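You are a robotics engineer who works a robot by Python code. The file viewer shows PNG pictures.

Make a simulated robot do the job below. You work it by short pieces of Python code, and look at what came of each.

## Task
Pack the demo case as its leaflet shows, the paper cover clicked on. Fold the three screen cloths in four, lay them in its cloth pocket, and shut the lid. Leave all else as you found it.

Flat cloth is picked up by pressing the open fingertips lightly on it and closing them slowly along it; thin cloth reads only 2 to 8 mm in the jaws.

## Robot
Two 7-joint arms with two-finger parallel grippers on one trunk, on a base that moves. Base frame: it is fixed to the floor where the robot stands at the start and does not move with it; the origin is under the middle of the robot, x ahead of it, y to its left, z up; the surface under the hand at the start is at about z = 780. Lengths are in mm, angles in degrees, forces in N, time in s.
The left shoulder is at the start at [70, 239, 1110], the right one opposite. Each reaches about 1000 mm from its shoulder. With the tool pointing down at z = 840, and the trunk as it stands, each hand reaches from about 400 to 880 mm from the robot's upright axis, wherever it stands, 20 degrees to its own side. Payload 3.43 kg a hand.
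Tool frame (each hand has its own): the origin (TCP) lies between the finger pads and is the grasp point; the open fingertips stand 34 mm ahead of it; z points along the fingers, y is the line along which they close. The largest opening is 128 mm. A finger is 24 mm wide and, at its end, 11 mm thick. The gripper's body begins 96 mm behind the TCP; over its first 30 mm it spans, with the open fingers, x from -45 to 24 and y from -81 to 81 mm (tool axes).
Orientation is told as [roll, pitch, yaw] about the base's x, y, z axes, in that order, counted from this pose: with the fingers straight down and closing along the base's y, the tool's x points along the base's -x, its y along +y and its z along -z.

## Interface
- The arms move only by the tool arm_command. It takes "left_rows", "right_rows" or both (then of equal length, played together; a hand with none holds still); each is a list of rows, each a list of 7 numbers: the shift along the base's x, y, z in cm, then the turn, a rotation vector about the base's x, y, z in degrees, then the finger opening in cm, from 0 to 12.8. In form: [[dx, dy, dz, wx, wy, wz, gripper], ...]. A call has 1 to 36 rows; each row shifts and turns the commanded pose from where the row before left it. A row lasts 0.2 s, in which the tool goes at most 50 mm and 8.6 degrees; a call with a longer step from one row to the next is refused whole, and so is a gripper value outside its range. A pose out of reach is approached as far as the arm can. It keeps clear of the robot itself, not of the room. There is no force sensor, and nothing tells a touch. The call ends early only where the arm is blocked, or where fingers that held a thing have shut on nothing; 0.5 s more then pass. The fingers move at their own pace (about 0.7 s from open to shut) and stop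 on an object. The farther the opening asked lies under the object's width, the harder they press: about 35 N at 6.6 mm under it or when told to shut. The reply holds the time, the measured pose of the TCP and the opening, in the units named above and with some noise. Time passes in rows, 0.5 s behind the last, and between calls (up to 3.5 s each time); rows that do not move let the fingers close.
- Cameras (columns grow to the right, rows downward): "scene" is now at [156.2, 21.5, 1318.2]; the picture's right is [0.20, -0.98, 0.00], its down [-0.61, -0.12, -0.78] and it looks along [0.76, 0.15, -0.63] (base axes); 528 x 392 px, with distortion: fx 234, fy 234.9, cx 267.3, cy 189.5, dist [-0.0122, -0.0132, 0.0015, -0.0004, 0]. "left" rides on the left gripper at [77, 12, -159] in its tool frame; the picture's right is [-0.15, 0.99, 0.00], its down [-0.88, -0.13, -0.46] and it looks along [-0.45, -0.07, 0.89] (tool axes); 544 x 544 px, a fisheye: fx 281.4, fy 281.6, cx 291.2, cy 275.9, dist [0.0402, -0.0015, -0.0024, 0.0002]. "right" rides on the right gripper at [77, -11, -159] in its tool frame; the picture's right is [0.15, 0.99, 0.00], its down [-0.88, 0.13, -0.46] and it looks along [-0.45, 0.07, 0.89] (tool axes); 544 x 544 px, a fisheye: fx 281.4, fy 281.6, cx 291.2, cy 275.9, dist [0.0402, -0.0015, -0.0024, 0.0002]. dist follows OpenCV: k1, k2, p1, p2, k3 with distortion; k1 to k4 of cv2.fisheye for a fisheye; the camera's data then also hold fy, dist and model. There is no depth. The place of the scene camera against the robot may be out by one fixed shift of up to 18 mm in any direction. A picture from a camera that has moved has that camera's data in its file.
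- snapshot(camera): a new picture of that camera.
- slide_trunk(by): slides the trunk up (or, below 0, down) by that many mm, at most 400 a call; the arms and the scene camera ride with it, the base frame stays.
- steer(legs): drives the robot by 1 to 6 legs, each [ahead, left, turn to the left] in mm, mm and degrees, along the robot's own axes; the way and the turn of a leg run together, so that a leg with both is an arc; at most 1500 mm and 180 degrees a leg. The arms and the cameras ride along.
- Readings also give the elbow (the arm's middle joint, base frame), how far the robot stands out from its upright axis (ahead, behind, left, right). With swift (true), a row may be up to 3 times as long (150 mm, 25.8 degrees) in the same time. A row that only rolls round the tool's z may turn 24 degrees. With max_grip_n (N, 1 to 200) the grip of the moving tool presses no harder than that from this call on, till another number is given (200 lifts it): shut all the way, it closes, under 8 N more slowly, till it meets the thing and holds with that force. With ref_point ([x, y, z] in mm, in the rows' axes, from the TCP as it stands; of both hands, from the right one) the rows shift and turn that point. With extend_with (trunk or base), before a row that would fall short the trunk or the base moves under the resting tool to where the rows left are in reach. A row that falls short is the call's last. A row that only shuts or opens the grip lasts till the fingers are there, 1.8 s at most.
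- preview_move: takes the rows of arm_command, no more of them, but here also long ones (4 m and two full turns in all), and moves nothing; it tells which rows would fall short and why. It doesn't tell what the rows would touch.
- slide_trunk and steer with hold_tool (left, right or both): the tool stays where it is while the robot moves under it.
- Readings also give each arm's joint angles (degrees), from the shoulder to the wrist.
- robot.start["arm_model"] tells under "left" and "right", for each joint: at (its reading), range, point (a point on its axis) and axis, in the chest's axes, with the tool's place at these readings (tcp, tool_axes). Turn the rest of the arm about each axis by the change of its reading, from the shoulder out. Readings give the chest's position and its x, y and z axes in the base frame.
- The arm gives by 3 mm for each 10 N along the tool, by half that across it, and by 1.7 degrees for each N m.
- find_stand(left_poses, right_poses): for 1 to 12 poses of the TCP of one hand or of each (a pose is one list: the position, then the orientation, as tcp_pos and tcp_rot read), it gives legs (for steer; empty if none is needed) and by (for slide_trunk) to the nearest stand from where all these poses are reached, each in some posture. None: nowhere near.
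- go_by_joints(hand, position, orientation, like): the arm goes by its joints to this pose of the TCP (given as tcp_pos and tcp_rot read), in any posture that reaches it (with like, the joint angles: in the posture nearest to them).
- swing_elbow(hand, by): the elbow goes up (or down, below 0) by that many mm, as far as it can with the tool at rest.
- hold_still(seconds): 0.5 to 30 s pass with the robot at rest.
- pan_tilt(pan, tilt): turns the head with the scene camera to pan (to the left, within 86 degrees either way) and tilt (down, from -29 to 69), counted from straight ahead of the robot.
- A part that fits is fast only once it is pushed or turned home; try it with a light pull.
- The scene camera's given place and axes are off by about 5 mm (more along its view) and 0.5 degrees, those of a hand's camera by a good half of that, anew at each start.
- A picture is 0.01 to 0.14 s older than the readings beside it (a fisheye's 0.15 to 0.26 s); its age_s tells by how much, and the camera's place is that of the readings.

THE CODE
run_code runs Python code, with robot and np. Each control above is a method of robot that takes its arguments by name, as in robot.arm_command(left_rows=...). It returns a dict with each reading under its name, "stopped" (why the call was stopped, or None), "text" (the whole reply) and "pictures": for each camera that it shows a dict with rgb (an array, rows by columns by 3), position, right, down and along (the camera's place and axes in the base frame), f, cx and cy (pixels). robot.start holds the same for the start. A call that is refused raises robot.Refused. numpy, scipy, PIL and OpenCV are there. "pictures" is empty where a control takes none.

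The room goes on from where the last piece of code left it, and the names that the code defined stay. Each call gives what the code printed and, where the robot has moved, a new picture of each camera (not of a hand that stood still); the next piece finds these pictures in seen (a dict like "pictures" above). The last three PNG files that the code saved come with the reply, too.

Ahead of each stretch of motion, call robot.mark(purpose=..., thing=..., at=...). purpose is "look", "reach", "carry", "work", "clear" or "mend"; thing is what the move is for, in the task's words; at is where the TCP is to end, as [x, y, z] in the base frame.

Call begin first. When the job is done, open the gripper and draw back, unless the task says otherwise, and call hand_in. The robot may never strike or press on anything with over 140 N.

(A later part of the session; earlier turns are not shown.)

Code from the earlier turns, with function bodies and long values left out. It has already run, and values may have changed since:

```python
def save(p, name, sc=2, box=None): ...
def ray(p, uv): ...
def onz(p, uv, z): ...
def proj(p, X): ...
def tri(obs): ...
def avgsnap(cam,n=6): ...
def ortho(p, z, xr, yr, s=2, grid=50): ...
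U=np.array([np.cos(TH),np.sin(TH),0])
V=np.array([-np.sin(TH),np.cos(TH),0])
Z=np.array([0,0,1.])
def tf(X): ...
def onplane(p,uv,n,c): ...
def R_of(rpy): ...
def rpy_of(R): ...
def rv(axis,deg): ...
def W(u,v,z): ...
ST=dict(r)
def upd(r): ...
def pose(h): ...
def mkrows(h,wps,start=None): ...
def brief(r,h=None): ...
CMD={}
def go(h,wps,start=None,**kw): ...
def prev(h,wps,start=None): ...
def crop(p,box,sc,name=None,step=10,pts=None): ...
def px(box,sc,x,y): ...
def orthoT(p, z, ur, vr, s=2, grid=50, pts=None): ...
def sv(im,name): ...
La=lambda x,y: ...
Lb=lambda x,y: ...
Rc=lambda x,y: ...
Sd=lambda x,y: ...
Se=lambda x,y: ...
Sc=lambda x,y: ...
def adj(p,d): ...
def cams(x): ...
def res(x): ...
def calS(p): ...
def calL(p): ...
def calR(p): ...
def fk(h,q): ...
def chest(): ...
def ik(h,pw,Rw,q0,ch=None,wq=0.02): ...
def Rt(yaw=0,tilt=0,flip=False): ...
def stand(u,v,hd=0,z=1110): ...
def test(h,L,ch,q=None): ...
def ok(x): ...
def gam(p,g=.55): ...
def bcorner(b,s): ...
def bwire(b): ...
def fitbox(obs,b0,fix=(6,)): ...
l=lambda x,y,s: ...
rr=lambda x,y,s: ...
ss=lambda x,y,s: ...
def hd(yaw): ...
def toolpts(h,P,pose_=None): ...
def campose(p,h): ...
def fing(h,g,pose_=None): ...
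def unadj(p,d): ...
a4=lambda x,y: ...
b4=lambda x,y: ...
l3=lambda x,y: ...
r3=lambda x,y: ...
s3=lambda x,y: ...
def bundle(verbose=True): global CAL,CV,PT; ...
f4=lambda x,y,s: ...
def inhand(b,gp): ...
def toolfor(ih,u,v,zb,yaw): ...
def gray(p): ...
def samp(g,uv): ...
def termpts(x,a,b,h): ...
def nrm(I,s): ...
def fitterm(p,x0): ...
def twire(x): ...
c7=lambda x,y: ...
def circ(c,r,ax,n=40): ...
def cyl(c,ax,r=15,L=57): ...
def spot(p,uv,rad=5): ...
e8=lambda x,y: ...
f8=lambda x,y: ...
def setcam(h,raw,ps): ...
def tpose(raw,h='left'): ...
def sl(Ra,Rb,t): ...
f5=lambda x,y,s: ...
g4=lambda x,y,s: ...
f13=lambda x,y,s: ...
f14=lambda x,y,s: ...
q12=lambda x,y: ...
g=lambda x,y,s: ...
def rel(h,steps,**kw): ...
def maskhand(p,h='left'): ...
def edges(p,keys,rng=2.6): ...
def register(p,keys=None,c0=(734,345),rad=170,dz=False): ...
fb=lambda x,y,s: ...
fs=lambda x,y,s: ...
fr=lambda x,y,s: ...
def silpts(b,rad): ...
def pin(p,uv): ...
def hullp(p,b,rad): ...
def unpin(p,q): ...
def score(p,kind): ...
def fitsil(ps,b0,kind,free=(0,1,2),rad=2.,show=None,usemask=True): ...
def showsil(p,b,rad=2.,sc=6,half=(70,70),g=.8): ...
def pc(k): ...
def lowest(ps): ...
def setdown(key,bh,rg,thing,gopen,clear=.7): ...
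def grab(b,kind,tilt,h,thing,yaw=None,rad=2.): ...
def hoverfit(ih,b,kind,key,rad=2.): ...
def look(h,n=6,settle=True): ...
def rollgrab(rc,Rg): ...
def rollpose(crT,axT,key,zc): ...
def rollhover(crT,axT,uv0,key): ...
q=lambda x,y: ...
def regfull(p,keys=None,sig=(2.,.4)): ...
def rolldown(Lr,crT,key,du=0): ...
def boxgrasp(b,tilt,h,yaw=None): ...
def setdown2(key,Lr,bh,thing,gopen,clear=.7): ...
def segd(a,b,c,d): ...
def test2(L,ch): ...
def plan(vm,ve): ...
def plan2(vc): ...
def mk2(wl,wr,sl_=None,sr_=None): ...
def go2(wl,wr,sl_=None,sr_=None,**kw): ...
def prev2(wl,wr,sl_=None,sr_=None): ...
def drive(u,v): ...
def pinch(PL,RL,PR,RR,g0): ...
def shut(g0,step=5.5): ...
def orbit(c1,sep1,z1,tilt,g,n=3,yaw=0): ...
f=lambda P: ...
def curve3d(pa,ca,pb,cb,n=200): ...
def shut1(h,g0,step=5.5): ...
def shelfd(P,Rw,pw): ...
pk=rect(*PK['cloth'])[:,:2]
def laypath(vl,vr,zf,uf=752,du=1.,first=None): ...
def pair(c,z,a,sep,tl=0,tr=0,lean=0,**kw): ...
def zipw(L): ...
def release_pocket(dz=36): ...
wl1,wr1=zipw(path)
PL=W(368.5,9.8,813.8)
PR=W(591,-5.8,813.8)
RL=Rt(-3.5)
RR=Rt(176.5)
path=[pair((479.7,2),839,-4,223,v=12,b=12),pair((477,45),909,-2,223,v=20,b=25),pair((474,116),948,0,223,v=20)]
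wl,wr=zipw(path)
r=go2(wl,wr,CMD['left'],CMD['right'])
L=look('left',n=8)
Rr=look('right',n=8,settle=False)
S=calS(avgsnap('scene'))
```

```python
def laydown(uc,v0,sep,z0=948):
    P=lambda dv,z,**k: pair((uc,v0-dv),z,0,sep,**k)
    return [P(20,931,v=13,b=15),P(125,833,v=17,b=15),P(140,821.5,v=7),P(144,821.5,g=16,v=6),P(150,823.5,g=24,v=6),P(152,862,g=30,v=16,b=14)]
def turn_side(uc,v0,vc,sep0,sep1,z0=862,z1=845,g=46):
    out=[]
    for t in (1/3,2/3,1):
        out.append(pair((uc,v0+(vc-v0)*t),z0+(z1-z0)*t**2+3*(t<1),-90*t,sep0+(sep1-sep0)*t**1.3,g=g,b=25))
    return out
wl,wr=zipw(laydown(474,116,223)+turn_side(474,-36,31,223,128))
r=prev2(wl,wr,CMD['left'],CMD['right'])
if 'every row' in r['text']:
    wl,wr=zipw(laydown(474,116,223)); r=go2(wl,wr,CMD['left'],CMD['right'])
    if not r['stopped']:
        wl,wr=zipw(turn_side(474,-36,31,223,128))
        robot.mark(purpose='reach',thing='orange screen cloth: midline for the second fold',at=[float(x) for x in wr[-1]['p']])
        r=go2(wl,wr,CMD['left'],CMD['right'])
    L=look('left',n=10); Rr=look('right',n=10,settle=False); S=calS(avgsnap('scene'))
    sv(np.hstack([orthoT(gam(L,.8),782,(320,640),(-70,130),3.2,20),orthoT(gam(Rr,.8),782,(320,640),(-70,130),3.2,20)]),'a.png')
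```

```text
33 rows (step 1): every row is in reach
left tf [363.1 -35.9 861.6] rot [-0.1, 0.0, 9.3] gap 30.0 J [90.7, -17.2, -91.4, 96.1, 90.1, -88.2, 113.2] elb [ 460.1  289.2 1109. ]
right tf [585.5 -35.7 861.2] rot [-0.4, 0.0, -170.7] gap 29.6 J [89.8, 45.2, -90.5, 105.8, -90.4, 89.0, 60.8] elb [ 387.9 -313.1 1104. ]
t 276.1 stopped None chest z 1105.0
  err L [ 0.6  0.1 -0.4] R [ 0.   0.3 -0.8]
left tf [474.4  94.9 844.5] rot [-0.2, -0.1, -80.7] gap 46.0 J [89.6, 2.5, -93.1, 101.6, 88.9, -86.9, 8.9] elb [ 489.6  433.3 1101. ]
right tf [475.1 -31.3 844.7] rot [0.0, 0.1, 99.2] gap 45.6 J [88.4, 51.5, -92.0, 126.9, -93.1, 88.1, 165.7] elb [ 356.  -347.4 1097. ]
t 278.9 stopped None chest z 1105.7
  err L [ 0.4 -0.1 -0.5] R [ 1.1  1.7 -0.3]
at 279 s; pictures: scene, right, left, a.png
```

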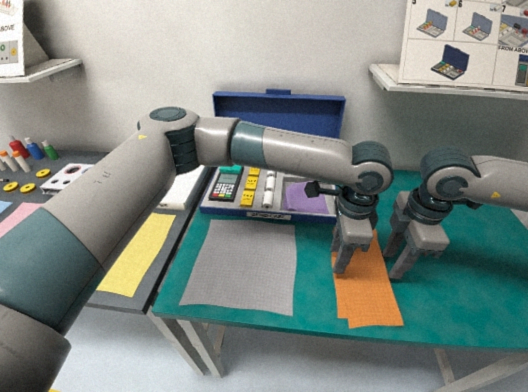

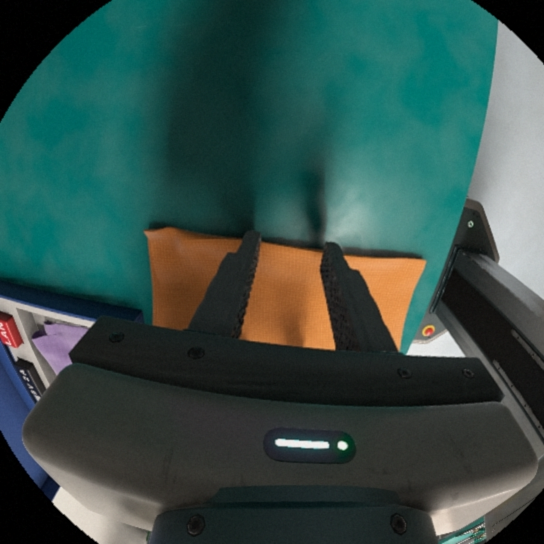

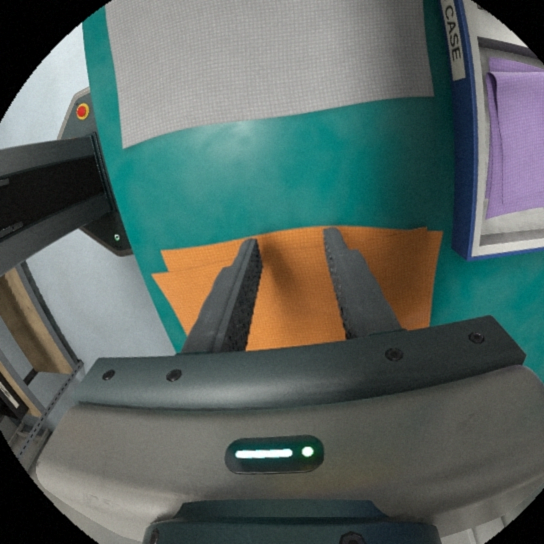

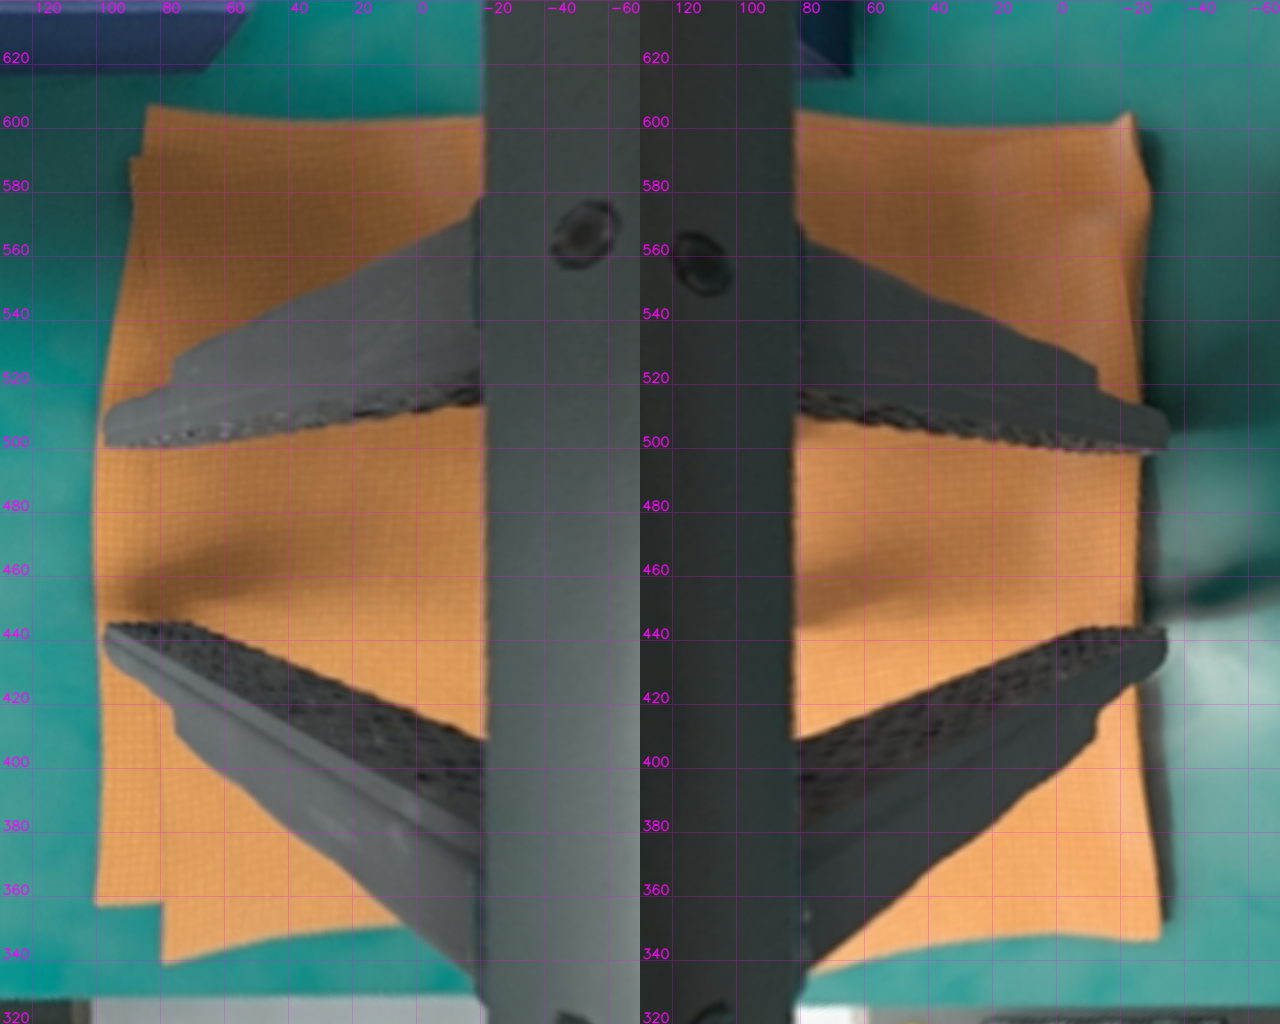

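```python
PL=W(474,97.5,813.8); PR=W(475,-26,814.0); RL=Rt(-90,0); RR=Rt(90,0)
r=pinch(PL,RL,PR,RR,46)
if not r['stopped']:
    L0=look('left',n=8,settle=False); R0=look('right',n=8,settle=False)
    r=shut(46)
L=look('left',n=8); Rr=look('right',n=8,settle=False); S=calS(avgsnap('scene'))
sv(np.hstack([orthoT(gam(L0,.8),782,(320,640),(0,130),2.4,20),orthoT(gam(L,.8),782,(320,640),(0,130),2.4,20),orthoT(gam(R0,.8),782,(320,640),(-60,70),2.4,20),orthoT(gam(Rr,.8),782,(320,640),(-60,70),2.4,20)]),'a.png')
crop(gam(S,.8),(315,215,425,335),8,'c.png',step=20);
```

```text
left tf [473.8  97.6 815.4] rot [0.0, 0.0, -81.1] gap 46.0 J [87.1, 2.8, -95.0, 101.5, 86.0, -85.4, 8.4] elb [ 488.9  435.4 1082.1]
right tf [474.2 -26.5 815.7] rot [-0.1, 0.0, 99.2] gap 45.6 J [85.2, 50.7, -93.2, 126.4, -96.8, 86.3, 166.1] elb [ 358.7 -343.8 1080. ]
t 280.5 stopped None chest z 1105.9
  err L [-0.2  0.1  1.6] R [-0.8 -0.5  1.7]
left tf [474.8  97.5 815.4] rot [0.0, -0.2, -81.2] gap 2.0 J [87.1, 2.9, -94.9, 101.5, 85.9, -85.4, 8.3] elb [ 489.1  436.4 1082. ]
right tf [474.4 -26.1 815.7] rot [-0.2, 0.1, 99.4] gap 6.4 J [85.2, 50.7, -93.1, 126.5, -97.0, 86.4, 166.2] elb [ 358.8 -342.8 1079. ]
t 288.1 stopped None chest z 1105.7
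at 289 s; pictures: scene, right, left, a.png, c.png
```

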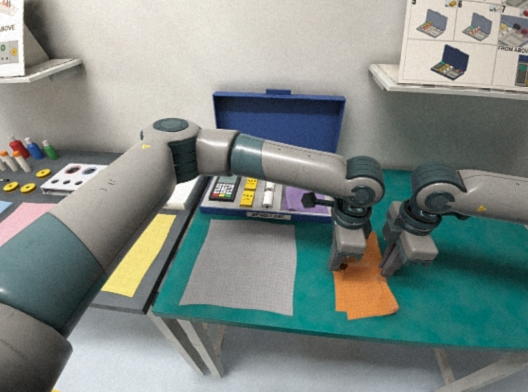

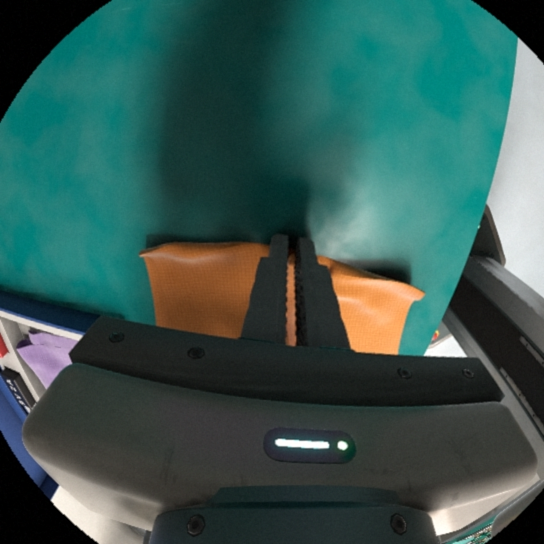

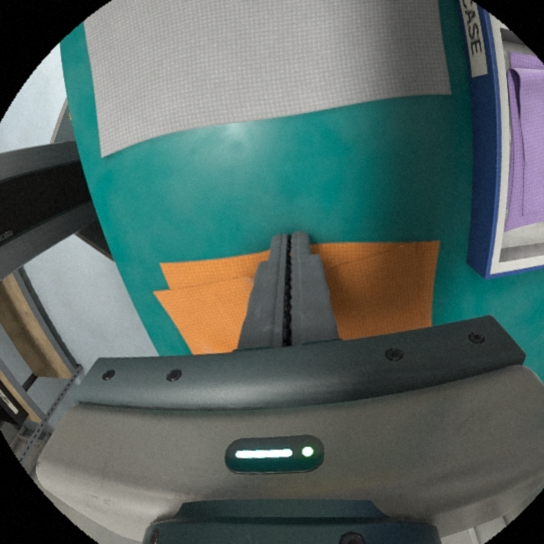

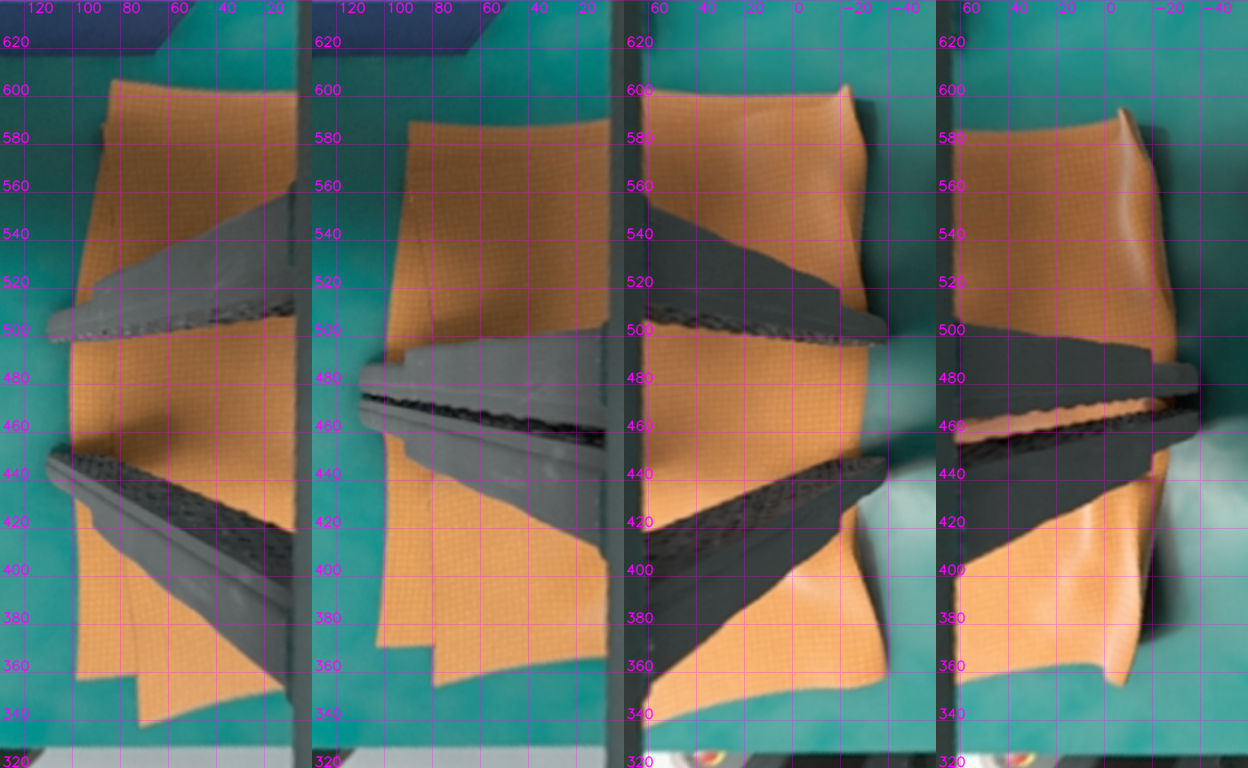

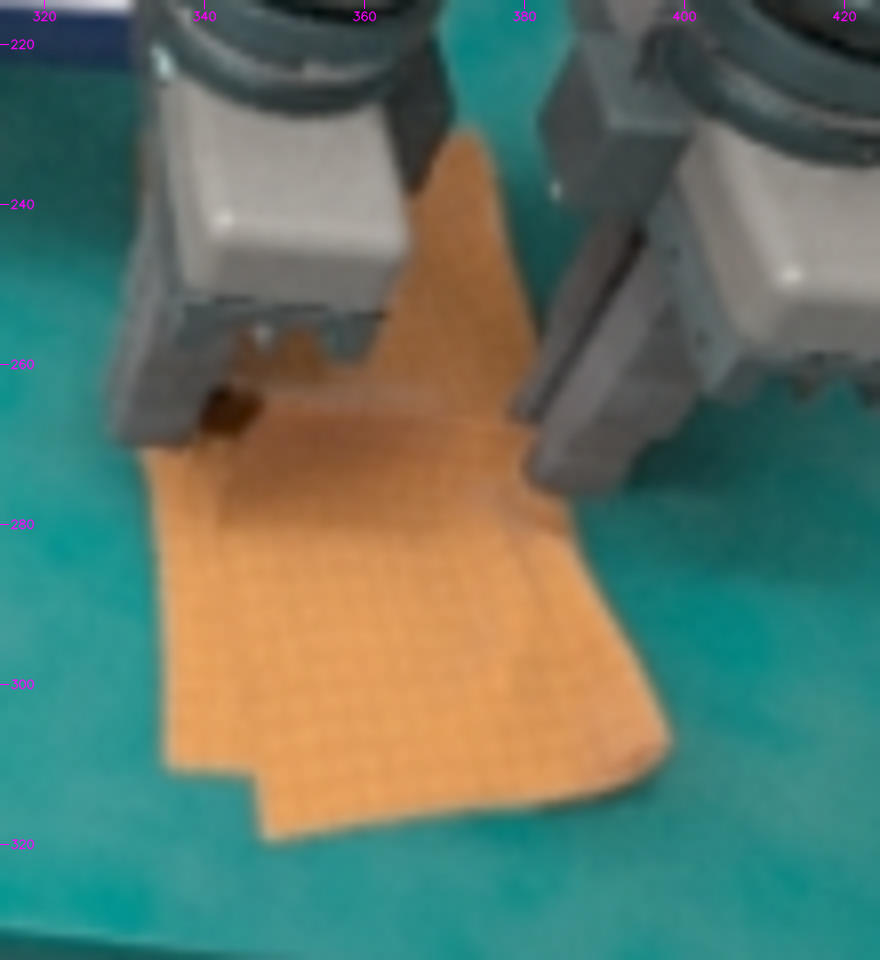

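```python
robot.mark(purpose='work',thing='orange screen cloth: lift the midline for the second fold',at=[float(x) for x in PR+146*Z])
f=lambda P,s:[dict(p=P+15*Z,v=8),dict(p=P+50*Z+s*0.5*V,v=14)]
r=go2(f(PL,-1),f(PR,1),CMD['left'],CMD['right'])
if not r['stopped'] and min(r['left_gripper_opening'] if 'left_gripper_opening' in r else 9,9)>0:
    pass
print([k for k in r if 'left' in k])
L=look('left',n=8,settle=False); Rr=look('right',n=8,settle=False); S=calS(avgsnap('scene'))
sv(np.hstack([crop(gam(L,.7),(130,170,460,370),2,step=20),crop(gam(Rr,.7),(130,170,460,370),2,step=20)]),'h.png')
crop(gam(S,.8),(315,215,425,335),8,'c.png',step=20);
```

```text
left tf [474.7  97.3 864.1] rot [-0.1, -0.1, -81.2] gap 2.0 J [90.8, 3.0, -91.2, 102.0, 90.4, -88.5, 8.5] elb [ 490.2  437.2 1110. ]
right tf [474.6 -26.2 863.9] rot [-0.1, 0.1, 99.4] gap 1.6 J [90.8, 50.9, -91.4, 127.1, -90.4, 89.2, 166.3] elb [ 359.6 -343.9 1108. ]
t 290.2 stopped None chest z 1104.4
  err L [0.7 0.3 0.3] R [-0.4 -0.7 -0.1]
['left_tcp_pos', 'left_tcp_rot', 'left_finger_gap', 'left_joint angles', 'left_elbow', "left joints allow a turn about the tool's z of", 'trunk travel left (down, up)']
at 290 s; pictures: scene, right, left, h.png, c.png
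```

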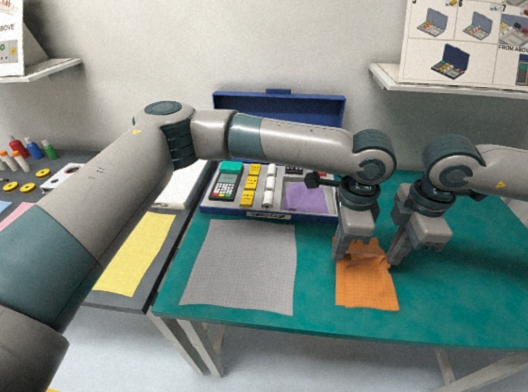

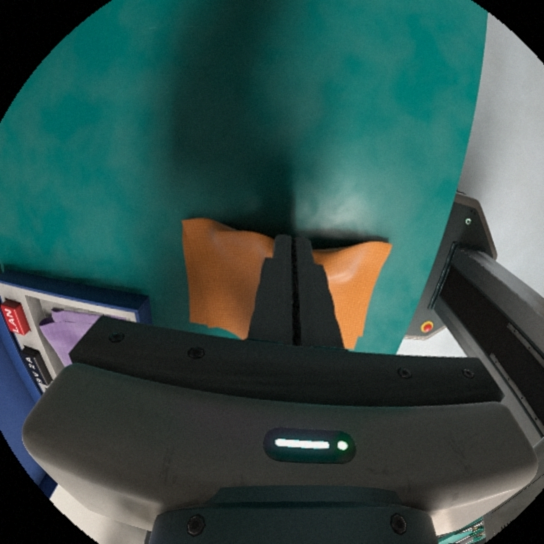

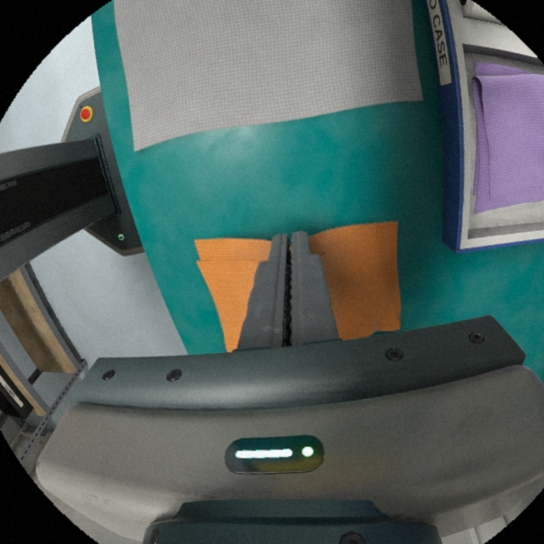

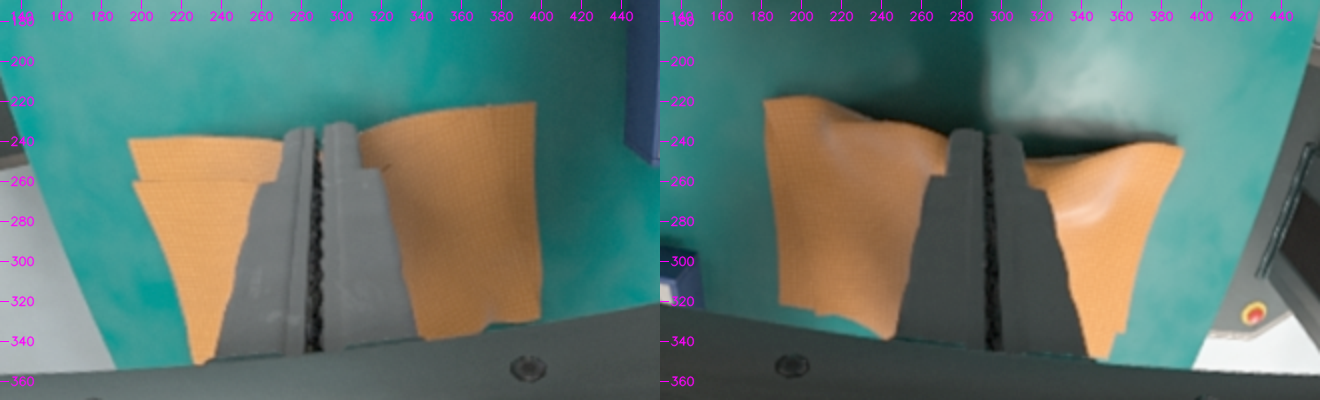

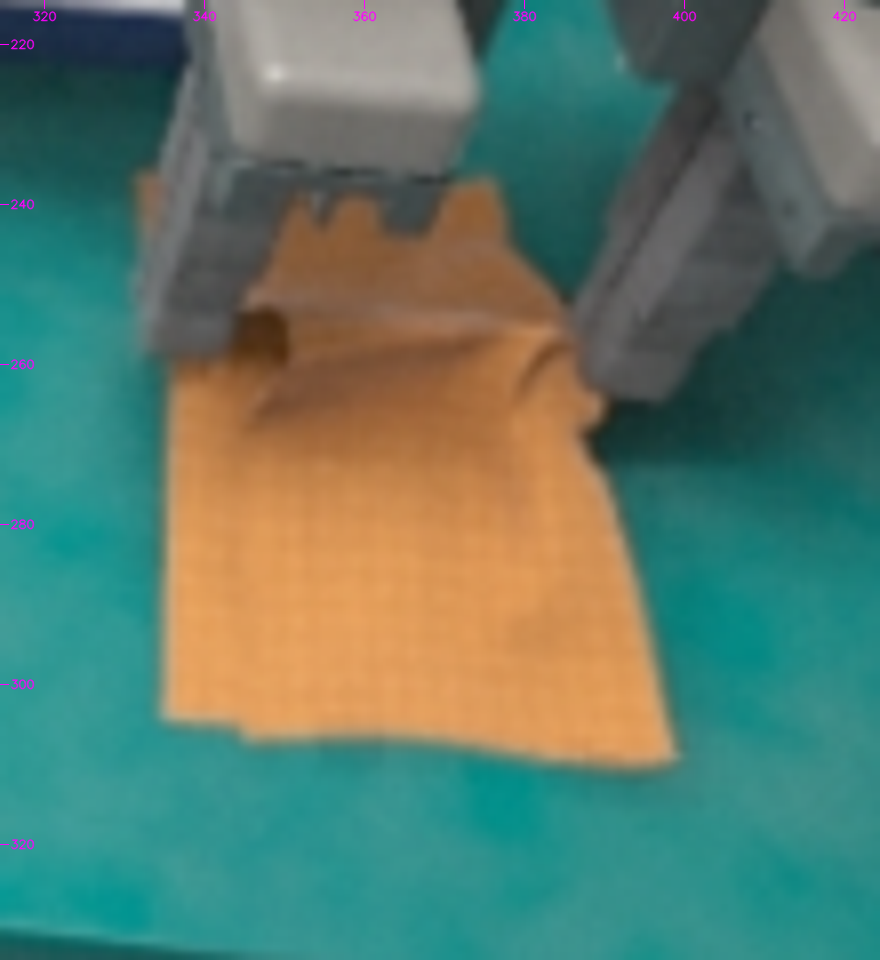

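```python
path=[pair((474.5,36),900,-90,122.5,v=15,b=15),pair((476,44),945,-90,122.5,v=16,b=25),pair((520,160),962,-90,122.5,v=22)]
wl,wr=zipw(path)
robot.mark(purpose='carry',thing='orange screen cloth to the cloth pocket',at=[float(x) for x in W(755,100,838)])
r=go2(wl,wr,CMD['left'],CMD['right'])
L=look('left',n=8); Rr=look('right',n=8,settle=False); S=calS(avgsnap('scene'))
sv(np.hstack([crop(gam(L,.7),(190,170,400,370),3,step=20),crop(gam(Rr,.7),(190,170,400,370),3,step=20)]),'h.png')
crop(gam(S,.8),(245,180,365,300),8,'c.png',step=20);
```

```text
left tf [520.  221.7 962.5] rot [-0.1, -0.1, -81.2] gap 2.0 J [97.9, 19.1, -85.1, 106.6, 99.2, -94.8, -2.5] elb [ 471.1  556.8 1166. ]
right tf [519.4  98.5 962.5] rot [-0.1, 0.1, 99.3] gap 1.6 J [99.2, 31.6, -86.6, 113.5, -79.9, 94.5, 172.6] elb [ 440.2 -228.3 1169. ]
t 293.3 stopped None chest z 1105.9
  err L [0.  0.5 0.5] R [-0.6 -0.2  0.5]
at 294 s; pictures: scene, right, left, h.png, c.png
```

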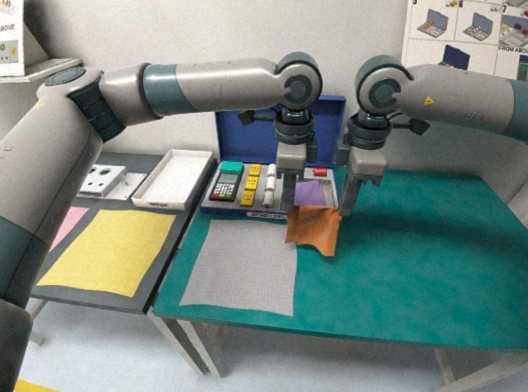

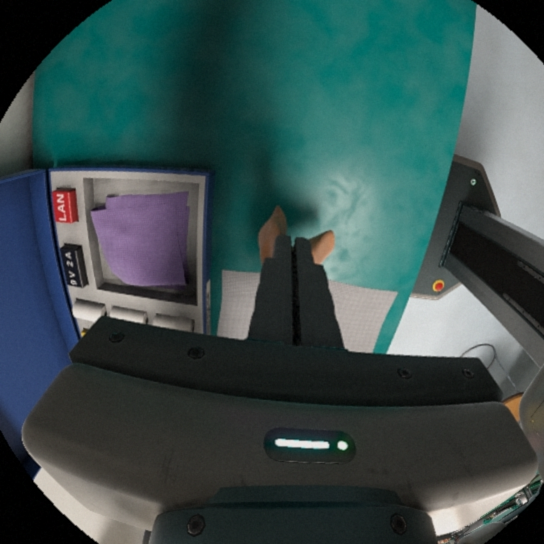

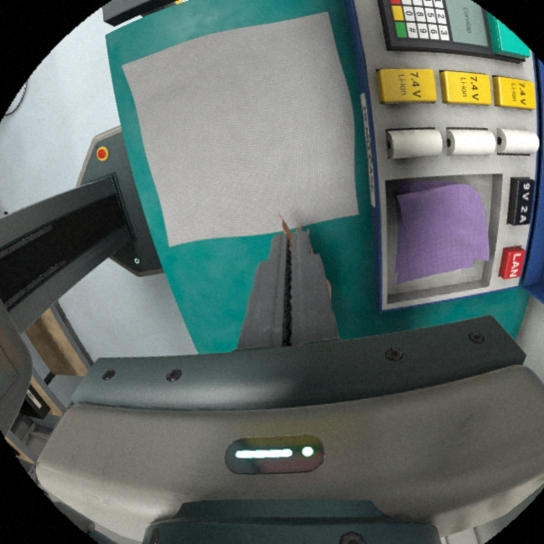

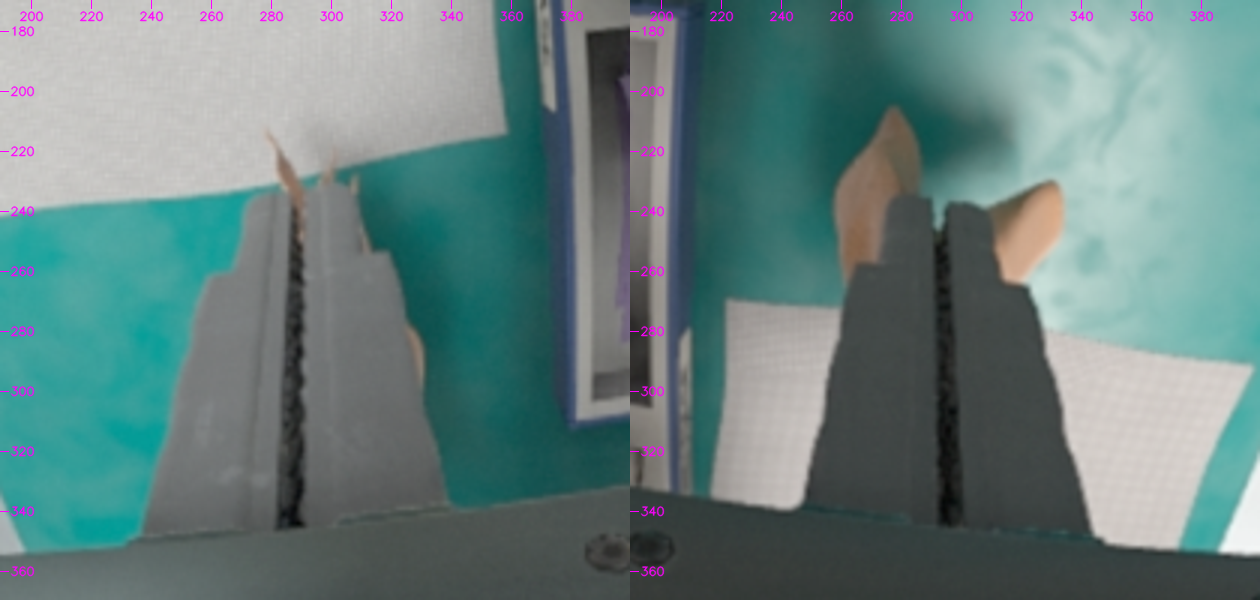

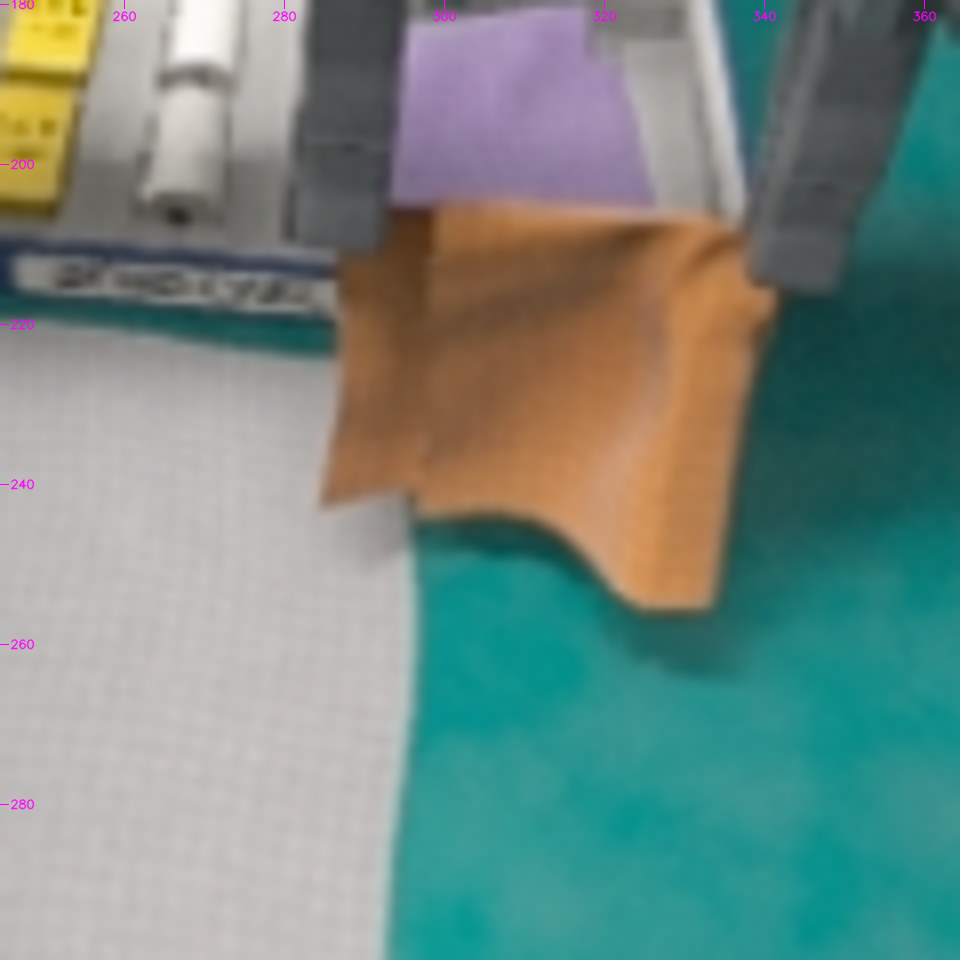

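```python
for nm,o in dict(nearcrease=[(Rr,(331,231)),(S,(333,255))],free=[(L,(279,213)),(S,(284.7,242.6))]).items():
    X,e=tri(o); print(nm,tf(X).round(1),e)
for z in (805,815): print(z,tf(onz(Rr,(277,205),z)).round(0),tf(onz(L,(300,220),z)).round(0),tf(onz(L,(308,228),z)).round(0))
# height of the purple cloth's far fold
crop(gam(L,.8),(380,160,510,300),6,'a.png',step=20); crop(gam(Rr,.8),(70,170,210,300),6,'b.png',step=20);
```

```text
nearcrease [473.4 107.1 831.3] [1.4, 1.4]
free [506.5 222.4 818.6] [0.3, 0.3]
805 [535.  92. 805.] [528. 207. 805.] [536. 196. 805.]
815 [535.  90. 815.] [528. 210. 815.] [536. 199. 815.]
at 294 s; pictures: a.png, b.png
```

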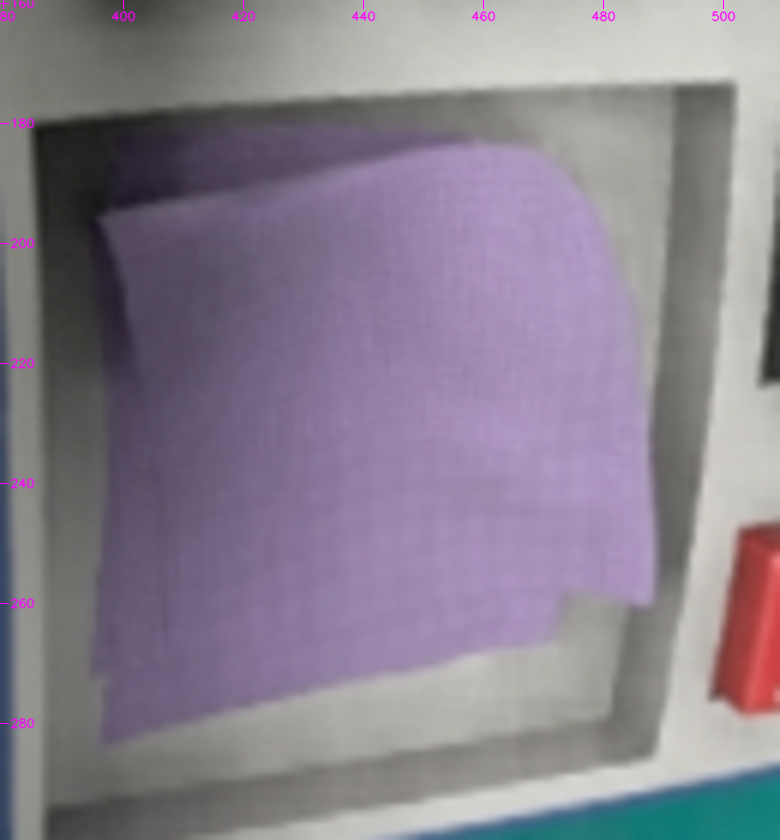

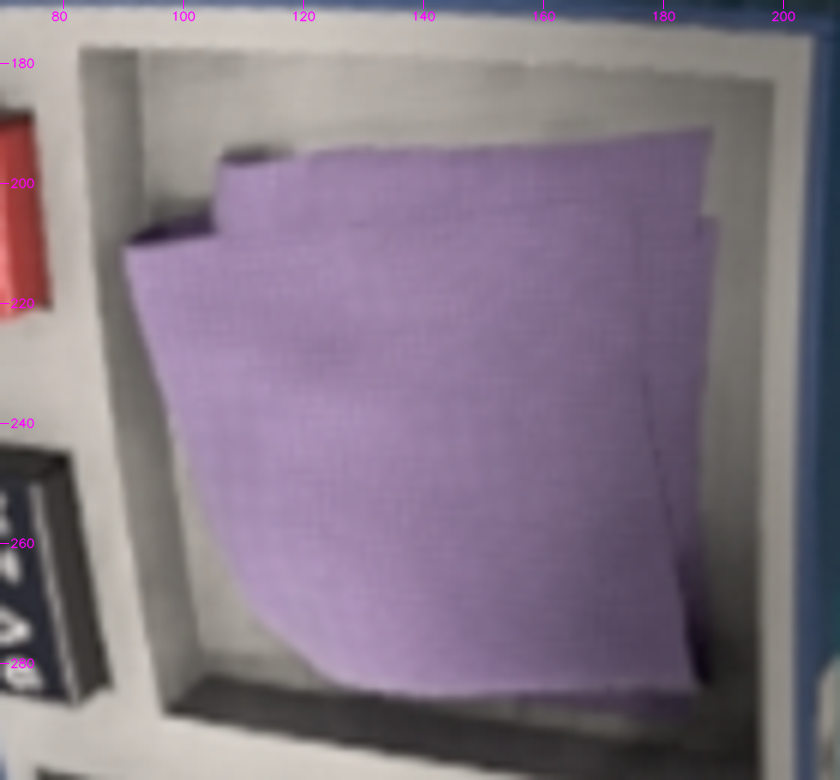

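```python
def laypath2(vl,vr,zf,uf,first):
    pts=first+[(610,912,20),(654,890,17),(uf-10,zf+9,15),(uf,zf,7)]
    wl=[dict(p=W(u,vl,z+34),v=s,b=25) for u,z,s in pts]; wr=[dict(p=W(u,vr,z+34),v=s,b=25) for u,z,s in pts]
    return wl,wr
wl,wr=laypath2(224.3,101.8,807,754,[(565,925,20)])
r=prev2(wl,wr,CMD['left'],CMD['right'])
if 'every row' in r['text']:
    r=go2(wl,wr,CMD['left'],CMD['right'])
    L=look('left',n=8); Rr=look('right',n=8,settle=False); S=calS(avgsnap('scene'))
    a=orthoT(gam(L,.8),797,(600,820),(50,270),2.8,20,pts=[pk]); b=orthoT(gam(Rr,.8),797,(600,820),(50,270),2.8,20,pts=[pk])
    sv(np.hstack([a,b]),'a.png'); crop(gam(S,.8),(260,140,370,230),8,'c.png',step=20);
```

```text
19 rows (step 1): every row is in reach
left tf [754.8 224.8 841.2] rot [-0.1, -0.1, -81.2] gap 2.0 J [87.7, 3.7, -89.3, 49.3, 87.9, -88.6, -45.0] elb [ 490.   442.3 1089. ]
right tf [754.2 101.4 841.1] rot [-0.1, 0.1, 99.4] gap 1.6 J [88.5, 14.9, -91.2, 59.1, -90.8, 87.6, 134.3] elb [ 484.7 -109.9 1094. ]
t 299.1 stopped None chest z 1105.8
  err L [0.8 0.5 0.2] R [ 0.2 -0.4  0.1]
at 300 s; pictures: scene, right, left, a.png, c.png
```

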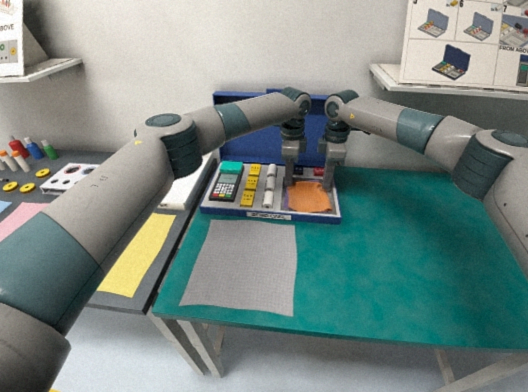

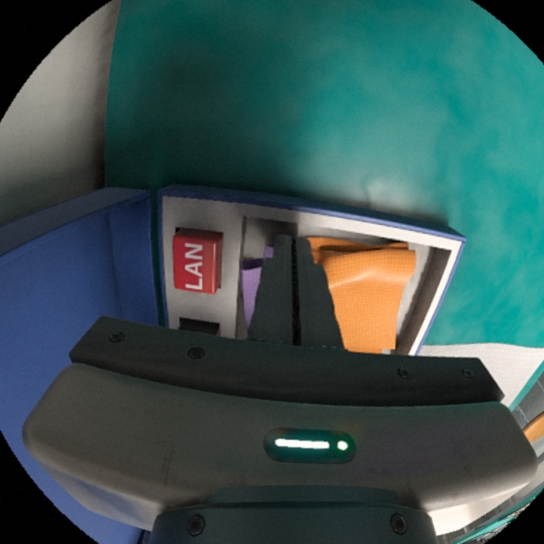

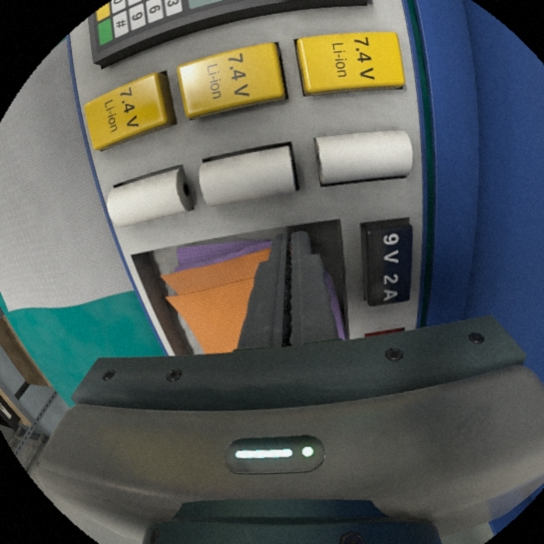

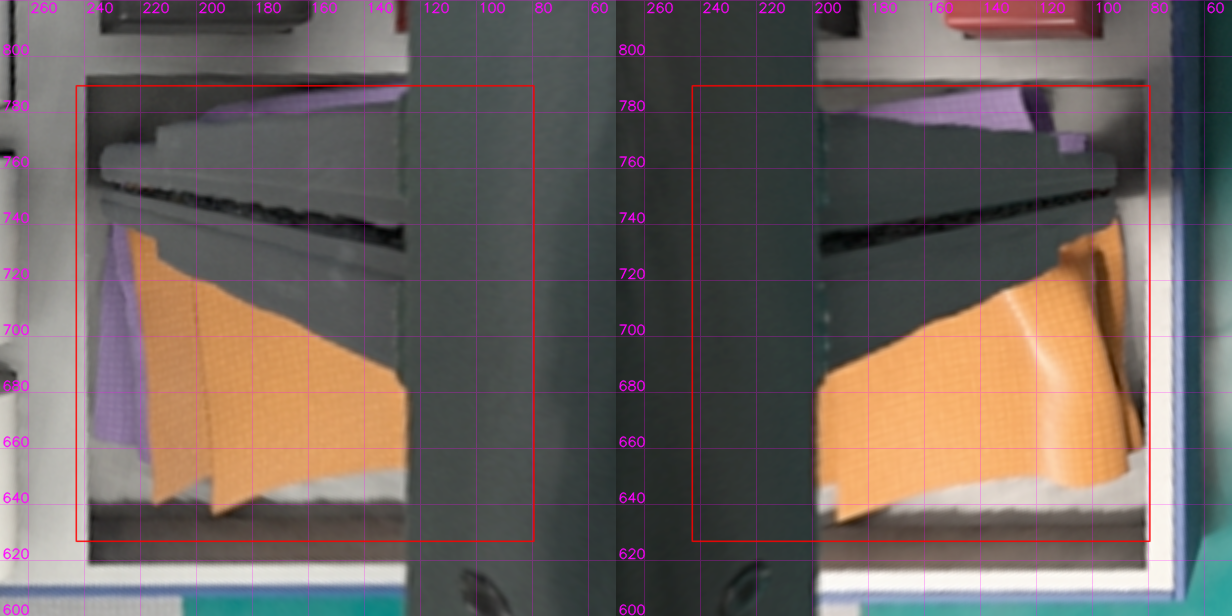

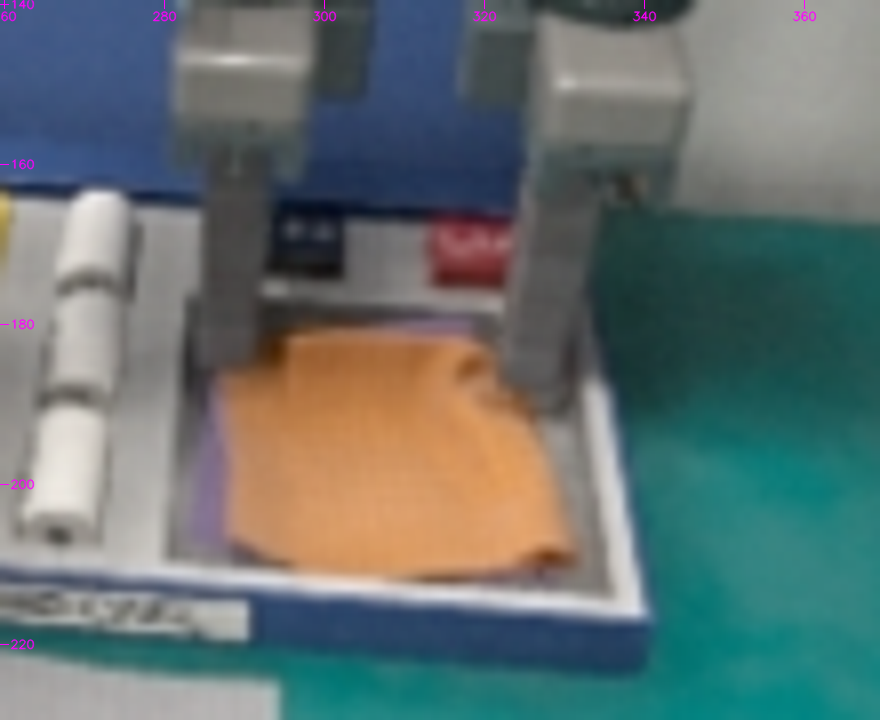

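```python
def release_pocket(dz=31,lean=3):
    out=[]
    for h in ('left','right'):
        p,R=CMD[h]
        out.append([dict(p=p+3*U,g=16,v=6),dict(p=p+7*U+2*Z,g=24,v=6),dict(p=p+7*U+dz*Z,R=rv(V,-lean)@R,g=28,v=12)])
    return out
wl0,wr0=release_pocket()
print(shelfd(ik('right',wr0[-1]['p'],wr0[-1]['R'],np.array(ST['right_joint angles'],float))[2],wr0[-1]['R'],wr0[-1]['p']))
robot.mark(purpose='clear',thing='orange screen cloth in the cloth pocket',at=[float(x) for x in wr0[-1]['p']])
r=go2(wl0,wr0,CMD['left'],CMD['right'])
L=look('left',n=8); Rr=look('right',n=8,settle=False); S=calS(avgsnap('scene'))
a=orthoT(gam(L,.8),800,(600,820),(50,270),2.8,20,pts=[pk]); b=orthoT(gam(Rr,.8),800,(600,820),(50,270),2.8,20,pts=[pk])
sv(np.hstack([a,b]),'a.png'); crop(gam(S,.8),(260,140,370,230),8,'c.png',step=20);
sv(orthoT(gam(S,.8),781.5,(310,640),(150,480),3,20),'b.png')
```

```text
(59, 98, 107)
left tf [761.8 224.3 872.5] rot [3.1, -0.1, -81.2] gap 28.0 J [90.8, 4.7, -90.6, 52.1, 88.6, -87.6, -43.2] elb [ 490.2  450.4 1112. ]
right tf [760.9 100.2 872.3] rot [-3.3, -0.2, 99.3] gap 27.6 J [90.8, 16.1, -90.6, 61.8, -91.6, 87.4, 135.8] elb [ 483.2 -118.8 1112. ]
t 301.1 stopped None chest z 1105.7
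  err L [ 0.8 -0.   0.5] R [-0.1 -1.6  0.3]
at 302 s; pictures: scene, right, left, a.png, c.png, b.png
```

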